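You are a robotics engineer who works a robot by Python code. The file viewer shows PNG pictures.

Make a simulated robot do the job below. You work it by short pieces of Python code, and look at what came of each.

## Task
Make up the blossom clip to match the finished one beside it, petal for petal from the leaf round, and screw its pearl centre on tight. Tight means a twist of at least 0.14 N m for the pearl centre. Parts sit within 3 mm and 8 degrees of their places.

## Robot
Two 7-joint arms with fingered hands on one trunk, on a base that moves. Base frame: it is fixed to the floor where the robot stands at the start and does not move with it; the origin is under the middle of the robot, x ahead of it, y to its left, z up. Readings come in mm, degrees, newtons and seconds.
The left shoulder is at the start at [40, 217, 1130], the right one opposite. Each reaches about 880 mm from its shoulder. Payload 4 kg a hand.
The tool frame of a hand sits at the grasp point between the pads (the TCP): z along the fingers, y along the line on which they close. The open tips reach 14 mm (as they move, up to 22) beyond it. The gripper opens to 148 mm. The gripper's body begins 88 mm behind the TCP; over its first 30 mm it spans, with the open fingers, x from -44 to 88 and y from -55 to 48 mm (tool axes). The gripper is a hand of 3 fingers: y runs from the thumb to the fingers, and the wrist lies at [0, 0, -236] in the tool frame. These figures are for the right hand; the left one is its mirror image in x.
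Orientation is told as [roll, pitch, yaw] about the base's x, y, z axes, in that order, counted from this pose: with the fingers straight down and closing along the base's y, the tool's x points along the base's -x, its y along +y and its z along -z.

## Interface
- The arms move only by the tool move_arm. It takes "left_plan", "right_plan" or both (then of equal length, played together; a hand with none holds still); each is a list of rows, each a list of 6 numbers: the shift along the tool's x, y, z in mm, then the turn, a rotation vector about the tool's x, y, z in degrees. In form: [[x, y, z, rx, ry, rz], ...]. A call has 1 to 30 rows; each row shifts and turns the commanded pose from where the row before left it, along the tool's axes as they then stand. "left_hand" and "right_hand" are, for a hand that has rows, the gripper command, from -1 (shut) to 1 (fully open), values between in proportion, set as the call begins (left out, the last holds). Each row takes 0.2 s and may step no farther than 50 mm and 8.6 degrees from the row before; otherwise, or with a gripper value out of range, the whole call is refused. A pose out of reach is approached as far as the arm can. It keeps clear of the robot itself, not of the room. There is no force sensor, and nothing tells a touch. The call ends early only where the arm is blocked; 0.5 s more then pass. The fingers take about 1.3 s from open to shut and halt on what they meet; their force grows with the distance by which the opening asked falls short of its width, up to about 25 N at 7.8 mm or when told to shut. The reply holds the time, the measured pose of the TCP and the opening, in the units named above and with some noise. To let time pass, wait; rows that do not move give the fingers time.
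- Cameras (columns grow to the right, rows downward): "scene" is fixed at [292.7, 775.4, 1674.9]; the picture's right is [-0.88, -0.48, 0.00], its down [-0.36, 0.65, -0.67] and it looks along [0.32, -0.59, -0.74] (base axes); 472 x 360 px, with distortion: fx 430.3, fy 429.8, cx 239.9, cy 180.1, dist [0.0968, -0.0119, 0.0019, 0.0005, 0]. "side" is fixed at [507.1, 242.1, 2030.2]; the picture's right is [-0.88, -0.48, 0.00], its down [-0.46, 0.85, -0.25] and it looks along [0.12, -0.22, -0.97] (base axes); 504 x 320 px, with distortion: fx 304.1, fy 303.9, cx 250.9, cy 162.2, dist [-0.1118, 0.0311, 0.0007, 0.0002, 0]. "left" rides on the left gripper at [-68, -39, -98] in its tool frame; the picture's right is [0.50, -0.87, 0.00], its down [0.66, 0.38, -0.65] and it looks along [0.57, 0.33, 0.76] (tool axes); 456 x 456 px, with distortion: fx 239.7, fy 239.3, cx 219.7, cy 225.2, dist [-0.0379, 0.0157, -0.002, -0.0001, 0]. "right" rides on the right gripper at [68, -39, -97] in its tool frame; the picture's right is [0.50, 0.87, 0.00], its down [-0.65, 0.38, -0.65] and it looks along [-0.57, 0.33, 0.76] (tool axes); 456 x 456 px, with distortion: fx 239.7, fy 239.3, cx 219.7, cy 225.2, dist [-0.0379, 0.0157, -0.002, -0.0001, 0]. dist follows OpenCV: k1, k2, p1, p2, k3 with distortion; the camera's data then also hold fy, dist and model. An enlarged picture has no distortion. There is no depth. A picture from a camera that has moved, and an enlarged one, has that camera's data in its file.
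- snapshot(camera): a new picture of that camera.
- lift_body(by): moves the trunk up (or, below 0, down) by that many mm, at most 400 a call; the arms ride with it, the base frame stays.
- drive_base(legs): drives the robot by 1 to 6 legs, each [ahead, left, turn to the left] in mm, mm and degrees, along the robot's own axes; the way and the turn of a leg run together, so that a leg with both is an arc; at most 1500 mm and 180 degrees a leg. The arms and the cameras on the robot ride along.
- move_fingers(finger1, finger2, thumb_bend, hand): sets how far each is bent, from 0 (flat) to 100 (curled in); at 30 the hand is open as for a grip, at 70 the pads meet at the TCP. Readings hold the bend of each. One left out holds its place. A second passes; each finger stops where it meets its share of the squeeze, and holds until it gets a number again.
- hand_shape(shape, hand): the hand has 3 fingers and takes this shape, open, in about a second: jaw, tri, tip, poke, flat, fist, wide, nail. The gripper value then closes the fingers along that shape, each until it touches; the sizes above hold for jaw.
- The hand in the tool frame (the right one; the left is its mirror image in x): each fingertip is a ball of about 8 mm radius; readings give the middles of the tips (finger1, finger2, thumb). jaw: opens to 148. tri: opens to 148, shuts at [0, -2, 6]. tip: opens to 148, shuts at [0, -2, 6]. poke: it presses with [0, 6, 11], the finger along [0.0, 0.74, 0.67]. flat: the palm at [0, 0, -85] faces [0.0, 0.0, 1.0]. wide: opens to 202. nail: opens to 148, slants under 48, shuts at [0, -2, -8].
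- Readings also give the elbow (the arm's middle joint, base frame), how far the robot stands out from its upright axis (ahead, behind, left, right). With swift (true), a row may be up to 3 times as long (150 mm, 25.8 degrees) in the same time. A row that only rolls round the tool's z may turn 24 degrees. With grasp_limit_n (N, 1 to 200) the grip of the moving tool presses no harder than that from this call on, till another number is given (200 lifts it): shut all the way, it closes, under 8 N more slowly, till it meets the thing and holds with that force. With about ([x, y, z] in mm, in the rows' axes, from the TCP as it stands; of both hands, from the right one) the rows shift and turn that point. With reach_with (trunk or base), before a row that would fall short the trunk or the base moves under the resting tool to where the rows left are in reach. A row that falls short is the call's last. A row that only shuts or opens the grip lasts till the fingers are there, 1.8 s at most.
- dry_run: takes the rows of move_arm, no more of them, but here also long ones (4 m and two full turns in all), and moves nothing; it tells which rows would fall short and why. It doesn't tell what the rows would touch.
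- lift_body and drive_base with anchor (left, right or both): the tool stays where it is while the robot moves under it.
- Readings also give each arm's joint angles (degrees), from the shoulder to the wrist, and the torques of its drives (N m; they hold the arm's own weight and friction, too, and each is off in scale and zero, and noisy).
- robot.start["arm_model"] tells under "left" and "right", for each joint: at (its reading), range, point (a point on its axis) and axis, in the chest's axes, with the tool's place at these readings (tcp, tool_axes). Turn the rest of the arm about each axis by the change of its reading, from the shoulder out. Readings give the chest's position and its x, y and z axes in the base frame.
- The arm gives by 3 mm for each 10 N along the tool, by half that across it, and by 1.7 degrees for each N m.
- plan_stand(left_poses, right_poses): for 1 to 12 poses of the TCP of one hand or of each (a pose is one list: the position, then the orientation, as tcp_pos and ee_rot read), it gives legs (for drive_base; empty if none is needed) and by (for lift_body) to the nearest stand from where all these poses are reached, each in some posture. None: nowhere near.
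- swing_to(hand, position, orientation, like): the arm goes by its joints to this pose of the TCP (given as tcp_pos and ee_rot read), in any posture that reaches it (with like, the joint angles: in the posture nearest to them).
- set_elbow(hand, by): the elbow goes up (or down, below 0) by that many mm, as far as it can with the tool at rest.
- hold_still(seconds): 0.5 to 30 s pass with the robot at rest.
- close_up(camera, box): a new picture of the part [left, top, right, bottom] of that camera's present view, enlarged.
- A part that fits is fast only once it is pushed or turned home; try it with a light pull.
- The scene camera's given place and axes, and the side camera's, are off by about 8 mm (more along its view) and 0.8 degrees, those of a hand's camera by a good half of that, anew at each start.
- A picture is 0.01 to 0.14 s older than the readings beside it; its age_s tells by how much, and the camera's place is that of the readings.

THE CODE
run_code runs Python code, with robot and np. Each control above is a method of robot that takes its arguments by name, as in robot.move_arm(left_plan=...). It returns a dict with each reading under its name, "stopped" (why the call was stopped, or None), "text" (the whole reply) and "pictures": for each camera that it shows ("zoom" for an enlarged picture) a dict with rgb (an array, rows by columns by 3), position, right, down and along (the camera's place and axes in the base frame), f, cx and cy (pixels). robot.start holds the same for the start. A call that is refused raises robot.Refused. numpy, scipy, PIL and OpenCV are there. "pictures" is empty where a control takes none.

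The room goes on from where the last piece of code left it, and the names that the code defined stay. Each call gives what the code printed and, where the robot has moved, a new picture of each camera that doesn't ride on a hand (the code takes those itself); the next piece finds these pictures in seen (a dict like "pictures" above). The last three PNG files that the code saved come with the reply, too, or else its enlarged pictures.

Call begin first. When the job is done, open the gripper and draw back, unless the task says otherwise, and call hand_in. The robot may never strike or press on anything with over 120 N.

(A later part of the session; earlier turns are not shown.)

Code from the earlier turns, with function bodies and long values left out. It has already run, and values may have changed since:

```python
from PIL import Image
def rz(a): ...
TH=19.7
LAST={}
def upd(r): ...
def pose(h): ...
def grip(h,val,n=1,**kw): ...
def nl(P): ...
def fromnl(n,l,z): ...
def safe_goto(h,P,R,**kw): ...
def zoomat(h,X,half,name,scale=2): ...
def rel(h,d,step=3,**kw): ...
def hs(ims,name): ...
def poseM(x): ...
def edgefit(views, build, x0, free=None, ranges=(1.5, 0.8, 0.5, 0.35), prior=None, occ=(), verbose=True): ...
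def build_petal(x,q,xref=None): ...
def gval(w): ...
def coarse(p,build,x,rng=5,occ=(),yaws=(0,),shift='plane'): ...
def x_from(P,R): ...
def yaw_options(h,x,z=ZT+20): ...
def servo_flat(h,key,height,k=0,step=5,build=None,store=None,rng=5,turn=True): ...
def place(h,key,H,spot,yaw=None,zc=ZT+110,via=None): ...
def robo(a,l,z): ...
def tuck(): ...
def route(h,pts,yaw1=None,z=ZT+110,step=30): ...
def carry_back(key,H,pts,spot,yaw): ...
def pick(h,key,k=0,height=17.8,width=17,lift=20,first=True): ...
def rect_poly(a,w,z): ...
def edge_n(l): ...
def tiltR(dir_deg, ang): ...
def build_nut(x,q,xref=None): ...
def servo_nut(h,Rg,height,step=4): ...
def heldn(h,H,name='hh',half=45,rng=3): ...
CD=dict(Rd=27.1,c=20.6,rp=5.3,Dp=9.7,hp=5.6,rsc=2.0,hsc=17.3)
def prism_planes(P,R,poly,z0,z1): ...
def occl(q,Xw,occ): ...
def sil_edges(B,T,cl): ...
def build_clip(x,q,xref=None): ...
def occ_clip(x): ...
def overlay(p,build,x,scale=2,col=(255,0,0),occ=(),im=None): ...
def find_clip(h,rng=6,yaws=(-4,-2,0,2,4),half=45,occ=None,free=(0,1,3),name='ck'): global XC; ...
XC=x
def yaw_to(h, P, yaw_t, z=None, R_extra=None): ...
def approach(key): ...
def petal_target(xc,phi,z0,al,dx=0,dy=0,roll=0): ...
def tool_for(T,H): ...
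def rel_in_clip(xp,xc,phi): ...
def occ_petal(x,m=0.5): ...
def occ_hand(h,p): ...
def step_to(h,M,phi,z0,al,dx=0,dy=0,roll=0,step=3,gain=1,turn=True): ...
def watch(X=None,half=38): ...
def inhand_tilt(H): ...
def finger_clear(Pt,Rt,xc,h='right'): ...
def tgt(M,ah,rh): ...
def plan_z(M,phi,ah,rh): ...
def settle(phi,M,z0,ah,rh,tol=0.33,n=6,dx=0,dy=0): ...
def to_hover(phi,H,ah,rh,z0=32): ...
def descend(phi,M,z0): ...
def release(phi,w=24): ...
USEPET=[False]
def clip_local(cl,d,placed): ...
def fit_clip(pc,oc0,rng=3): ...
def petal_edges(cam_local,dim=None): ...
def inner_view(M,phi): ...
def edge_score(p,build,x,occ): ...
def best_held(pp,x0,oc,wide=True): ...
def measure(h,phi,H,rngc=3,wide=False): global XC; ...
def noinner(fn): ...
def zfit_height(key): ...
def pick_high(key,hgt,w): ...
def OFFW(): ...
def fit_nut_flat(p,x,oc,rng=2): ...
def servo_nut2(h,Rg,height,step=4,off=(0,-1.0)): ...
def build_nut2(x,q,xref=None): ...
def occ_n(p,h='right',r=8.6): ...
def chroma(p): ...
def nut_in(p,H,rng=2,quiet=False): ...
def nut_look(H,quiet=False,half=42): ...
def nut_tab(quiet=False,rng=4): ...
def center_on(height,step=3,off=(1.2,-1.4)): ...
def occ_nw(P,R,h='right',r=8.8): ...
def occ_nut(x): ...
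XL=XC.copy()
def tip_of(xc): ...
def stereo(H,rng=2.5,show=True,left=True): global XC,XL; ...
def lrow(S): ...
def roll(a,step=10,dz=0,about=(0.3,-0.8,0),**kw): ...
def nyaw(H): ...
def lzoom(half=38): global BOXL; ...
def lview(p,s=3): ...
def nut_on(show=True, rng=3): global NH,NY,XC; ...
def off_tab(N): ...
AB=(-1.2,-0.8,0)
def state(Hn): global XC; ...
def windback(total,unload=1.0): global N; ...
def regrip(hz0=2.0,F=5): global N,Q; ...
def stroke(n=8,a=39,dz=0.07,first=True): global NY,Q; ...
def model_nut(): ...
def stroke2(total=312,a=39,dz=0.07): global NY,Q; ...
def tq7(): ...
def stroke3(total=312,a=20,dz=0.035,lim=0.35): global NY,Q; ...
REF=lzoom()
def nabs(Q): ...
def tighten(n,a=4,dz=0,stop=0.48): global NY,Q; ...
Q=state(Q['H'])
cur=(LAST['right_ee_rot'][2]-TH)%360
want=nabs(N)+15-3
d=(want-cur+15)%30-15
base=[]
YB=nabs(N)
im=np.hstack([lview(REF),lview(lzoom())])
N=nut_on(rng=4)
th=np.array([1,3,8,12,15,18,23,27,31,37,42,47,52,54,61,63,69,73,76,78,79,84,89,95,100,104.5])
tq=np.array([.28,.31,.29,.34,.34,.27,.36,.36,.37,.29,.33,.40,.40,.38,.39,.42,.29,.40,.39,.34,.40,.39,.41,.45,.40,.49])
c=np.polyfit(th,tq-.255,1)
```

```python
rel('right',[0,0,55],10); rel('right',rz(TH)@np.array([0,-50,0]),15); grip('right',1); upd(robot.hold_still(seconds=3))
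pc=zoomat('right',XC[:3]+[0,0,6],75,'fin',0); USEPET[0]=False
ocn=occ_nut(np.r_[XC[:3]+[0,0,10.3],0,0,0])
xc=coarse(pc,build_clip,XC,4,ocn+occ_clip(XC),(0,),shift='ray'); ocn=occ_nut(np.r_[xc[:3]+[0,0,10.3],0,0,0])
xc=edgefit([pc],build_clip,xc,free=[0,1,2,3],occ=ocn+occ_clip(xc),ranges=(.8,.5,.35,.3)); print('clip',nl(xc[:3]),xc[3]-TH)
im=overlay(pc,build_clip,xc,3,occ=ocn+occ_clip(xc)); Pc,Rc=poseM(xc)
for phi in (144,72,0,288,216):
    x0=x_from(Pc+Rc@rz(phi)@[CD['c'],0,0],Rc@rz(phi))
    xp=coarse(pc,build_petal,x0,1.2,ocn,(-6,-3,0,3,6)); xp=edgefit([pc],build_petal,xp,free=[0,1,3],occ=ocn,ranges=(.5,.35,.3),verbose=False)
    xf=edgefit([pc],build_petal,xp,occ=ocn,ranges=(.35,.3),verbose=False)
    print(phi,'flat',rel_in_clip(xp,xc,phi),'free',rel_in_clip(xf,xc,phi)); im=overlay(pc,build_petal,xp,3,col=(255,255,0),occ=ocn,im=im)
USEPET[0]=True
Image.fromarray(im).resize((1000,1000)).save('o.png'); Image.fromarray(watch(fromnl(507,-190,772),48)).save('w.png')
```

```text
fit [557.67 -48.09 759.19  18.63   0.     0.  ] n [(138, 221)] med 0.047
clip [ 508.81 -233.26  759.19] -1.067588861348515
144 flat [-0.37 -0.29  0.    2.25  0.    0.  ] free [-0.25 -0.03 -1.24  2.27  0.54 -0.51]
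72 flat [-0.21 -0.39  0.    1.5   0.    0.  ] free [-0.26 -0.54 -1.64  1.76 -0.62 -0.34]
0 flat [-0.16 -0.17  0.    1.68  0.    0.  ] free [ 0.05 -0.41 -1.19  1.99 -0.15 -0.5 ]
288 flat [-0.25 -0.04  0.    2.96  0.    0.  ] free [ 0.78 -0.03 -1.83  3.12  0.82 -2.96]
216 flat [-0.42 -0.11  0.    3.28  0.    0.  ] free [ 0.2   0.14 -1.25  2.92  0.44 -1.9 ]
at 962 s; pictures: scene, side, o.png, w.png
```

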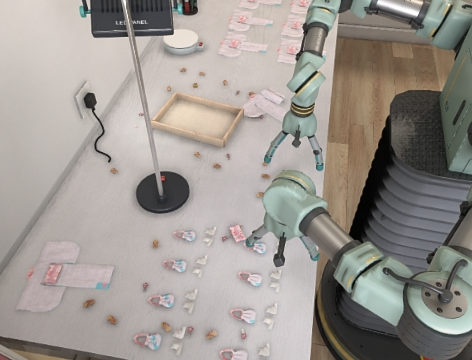

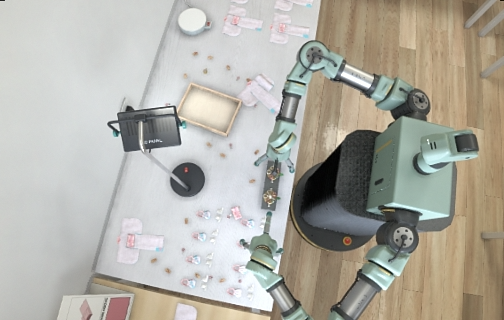

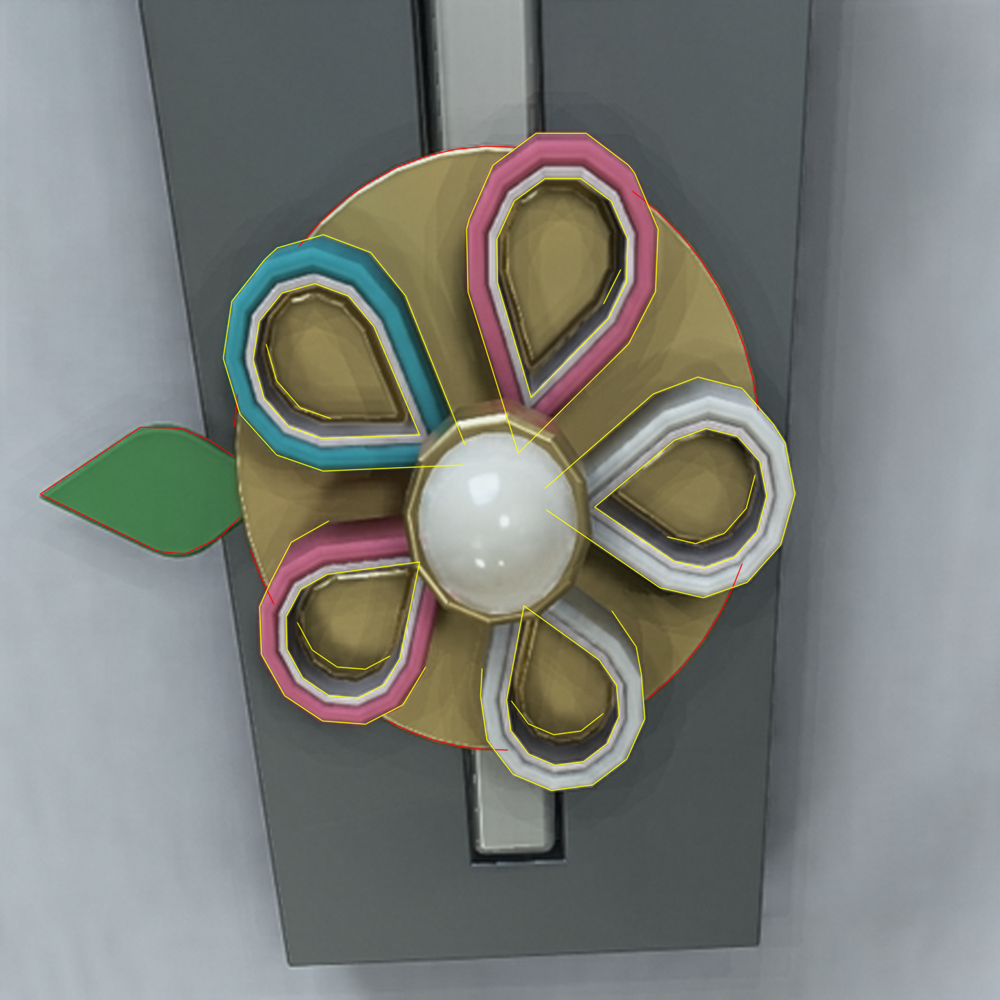

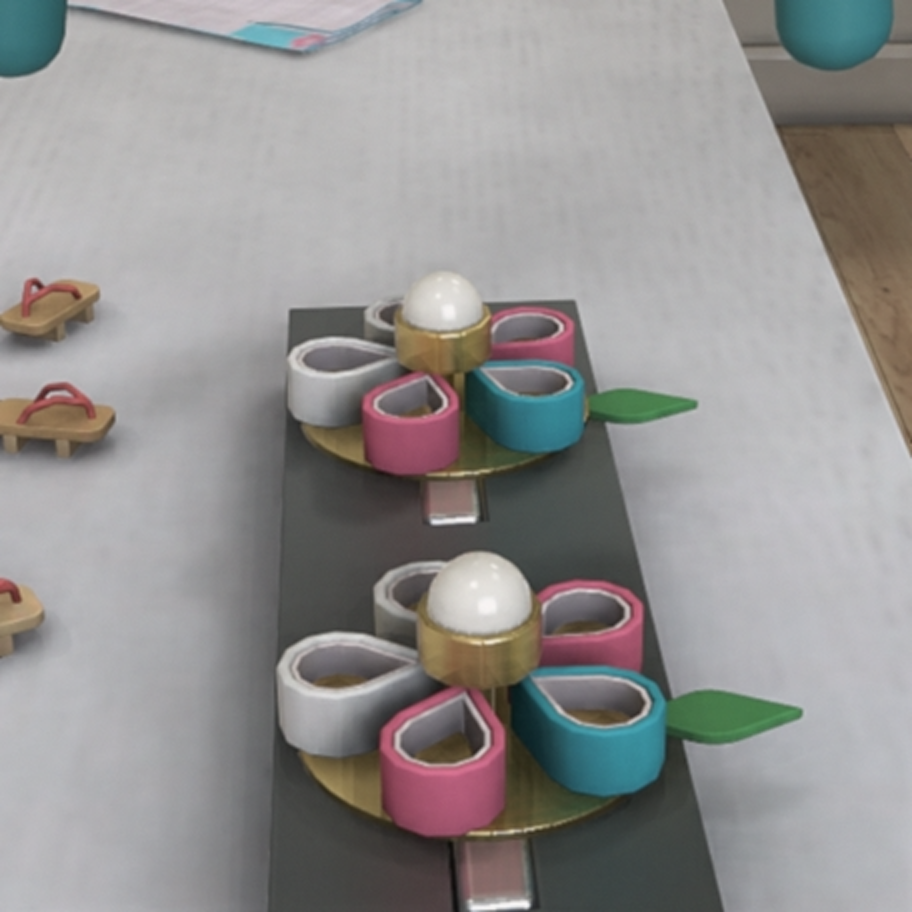

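```python
P,R=pose('right'); safe_goto('right',P+rz(TH)@np.array([-20,-90,90]),R,step=20,fix=0)
P,R=pose('left'); safe_goto('left',P+rz(TH)@np.array([-20,30,60]),R,step=20,fix=0)
upd(robot.hold_still(seconds=3))
print(nl(pose('right')[0]),nl(pose('left')[0]),LAST['right_gripper_width'],LAST['left_gripper_width'])
a=np.asarray(robot.start['pictures']['side']['rgb']); b=np.asarray(robot.snapshot(camera='side')['pictures']['side']['rgb'])
Image.fromarray(np.hstack([a[:,80:340],b[:,80:340]])).resize((1664,1024),Image.LANCZOS).save('o.png')
Image.fromarray(watch(fromnl(507,-190,772),45)).save('w.png')
```

```text
right at nl [ 485.82 -376.19  925.2 ] err [1.51 1.83 0.9 ] 0.14
left at nl [491.39  66.55 952.3 ] err [ 1.56 -0.4  -1.6 ] 0.0
[ 485.88 -376.31  925.3 ] [491.71  66.54 952.2 ] 146.3 147.8
at 968 s; pictures: scene, side, o.png, w.png
```

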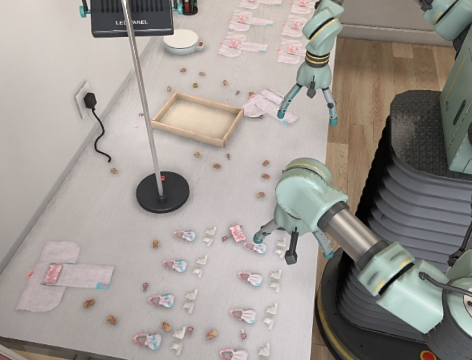

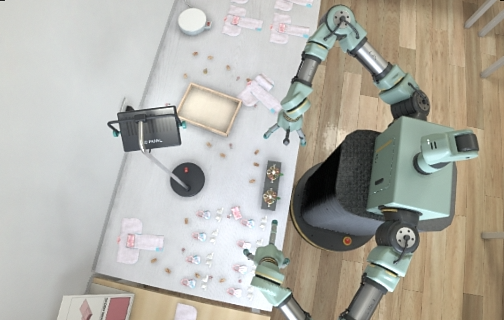

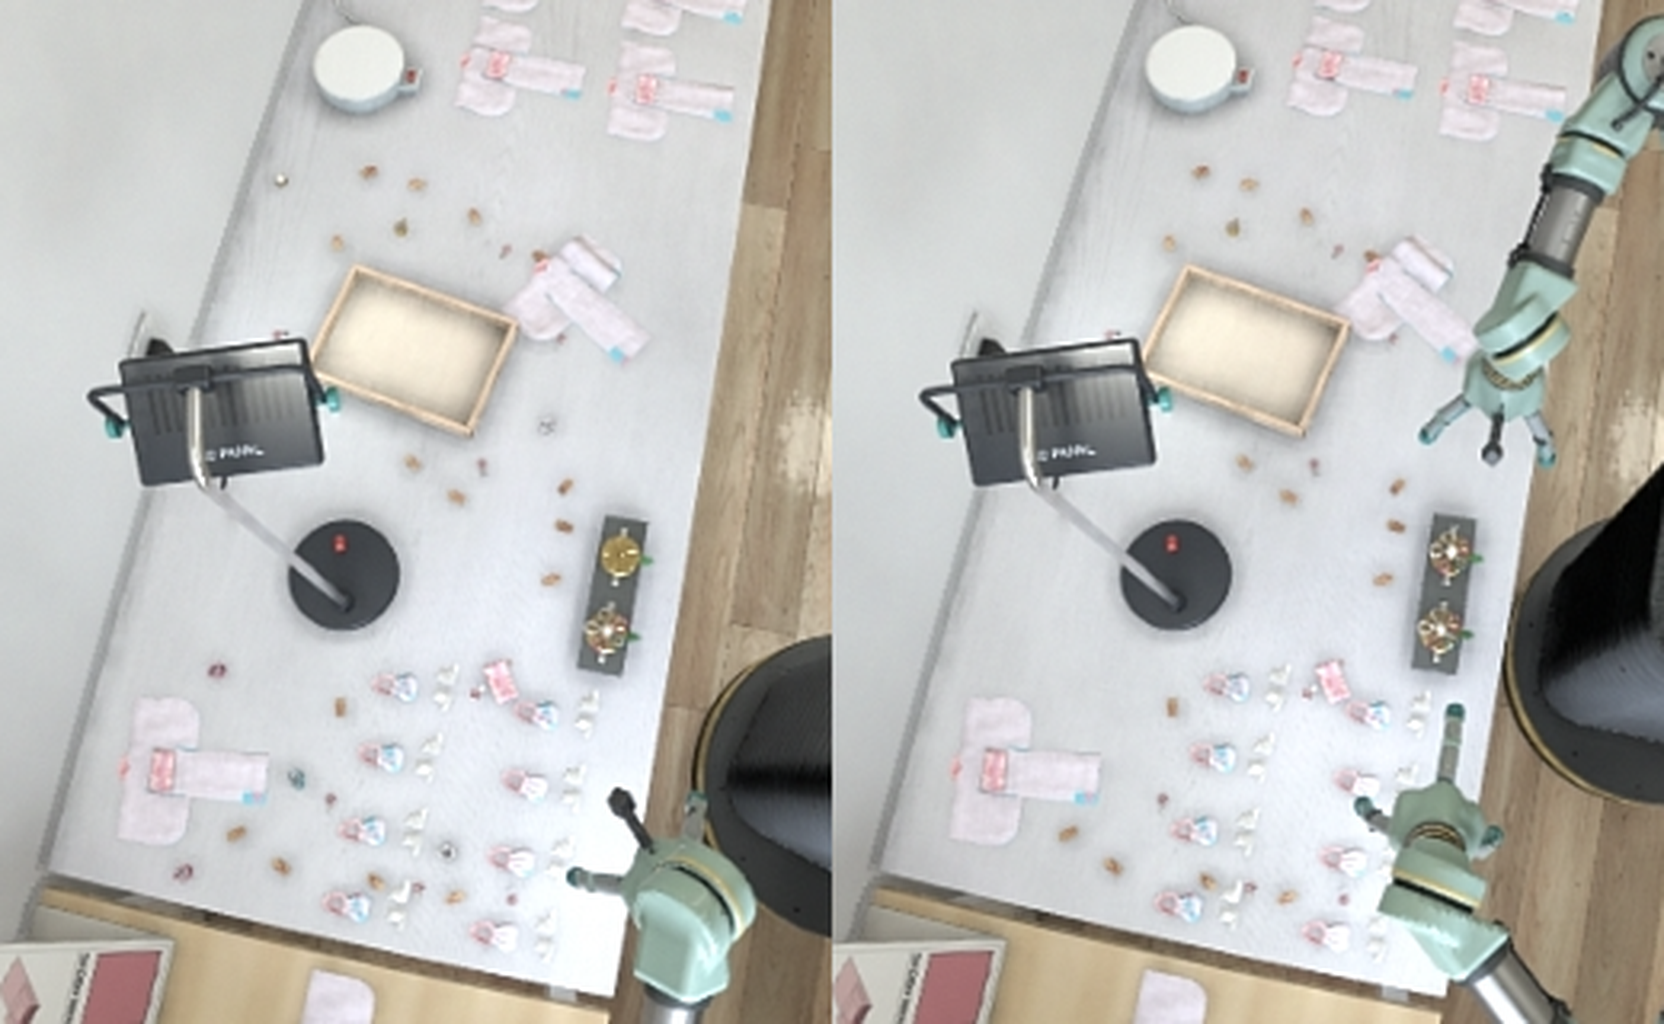

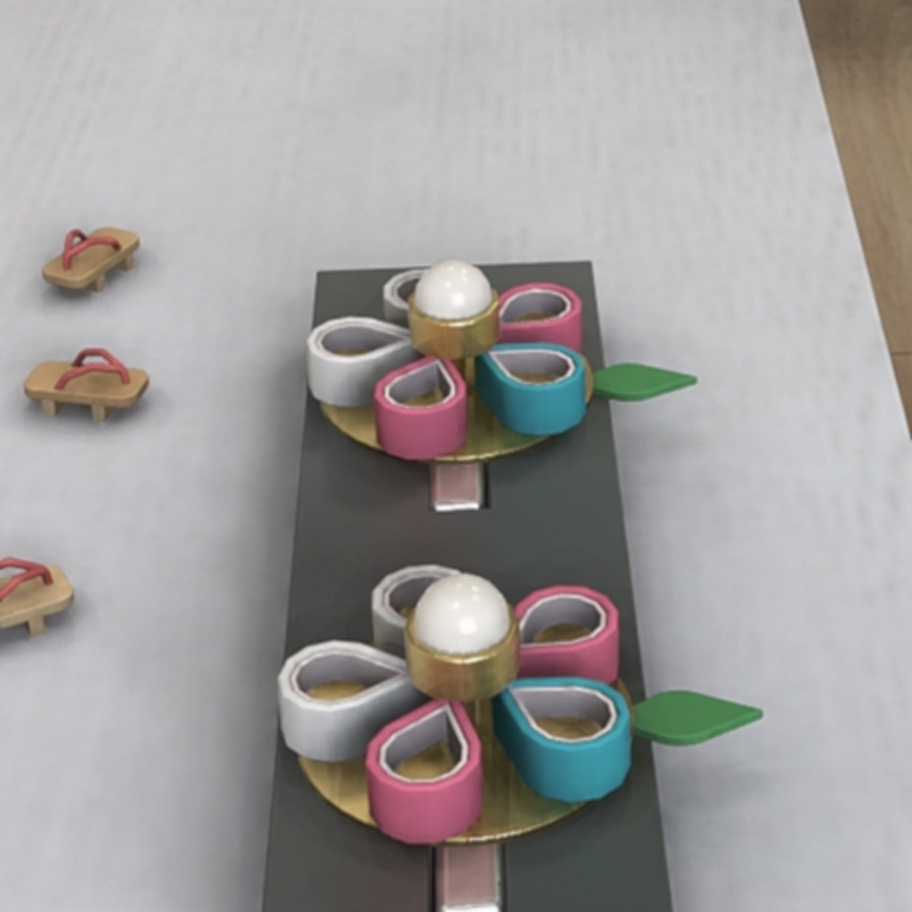

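Request:
hand_in()

```text
Handed in.
```

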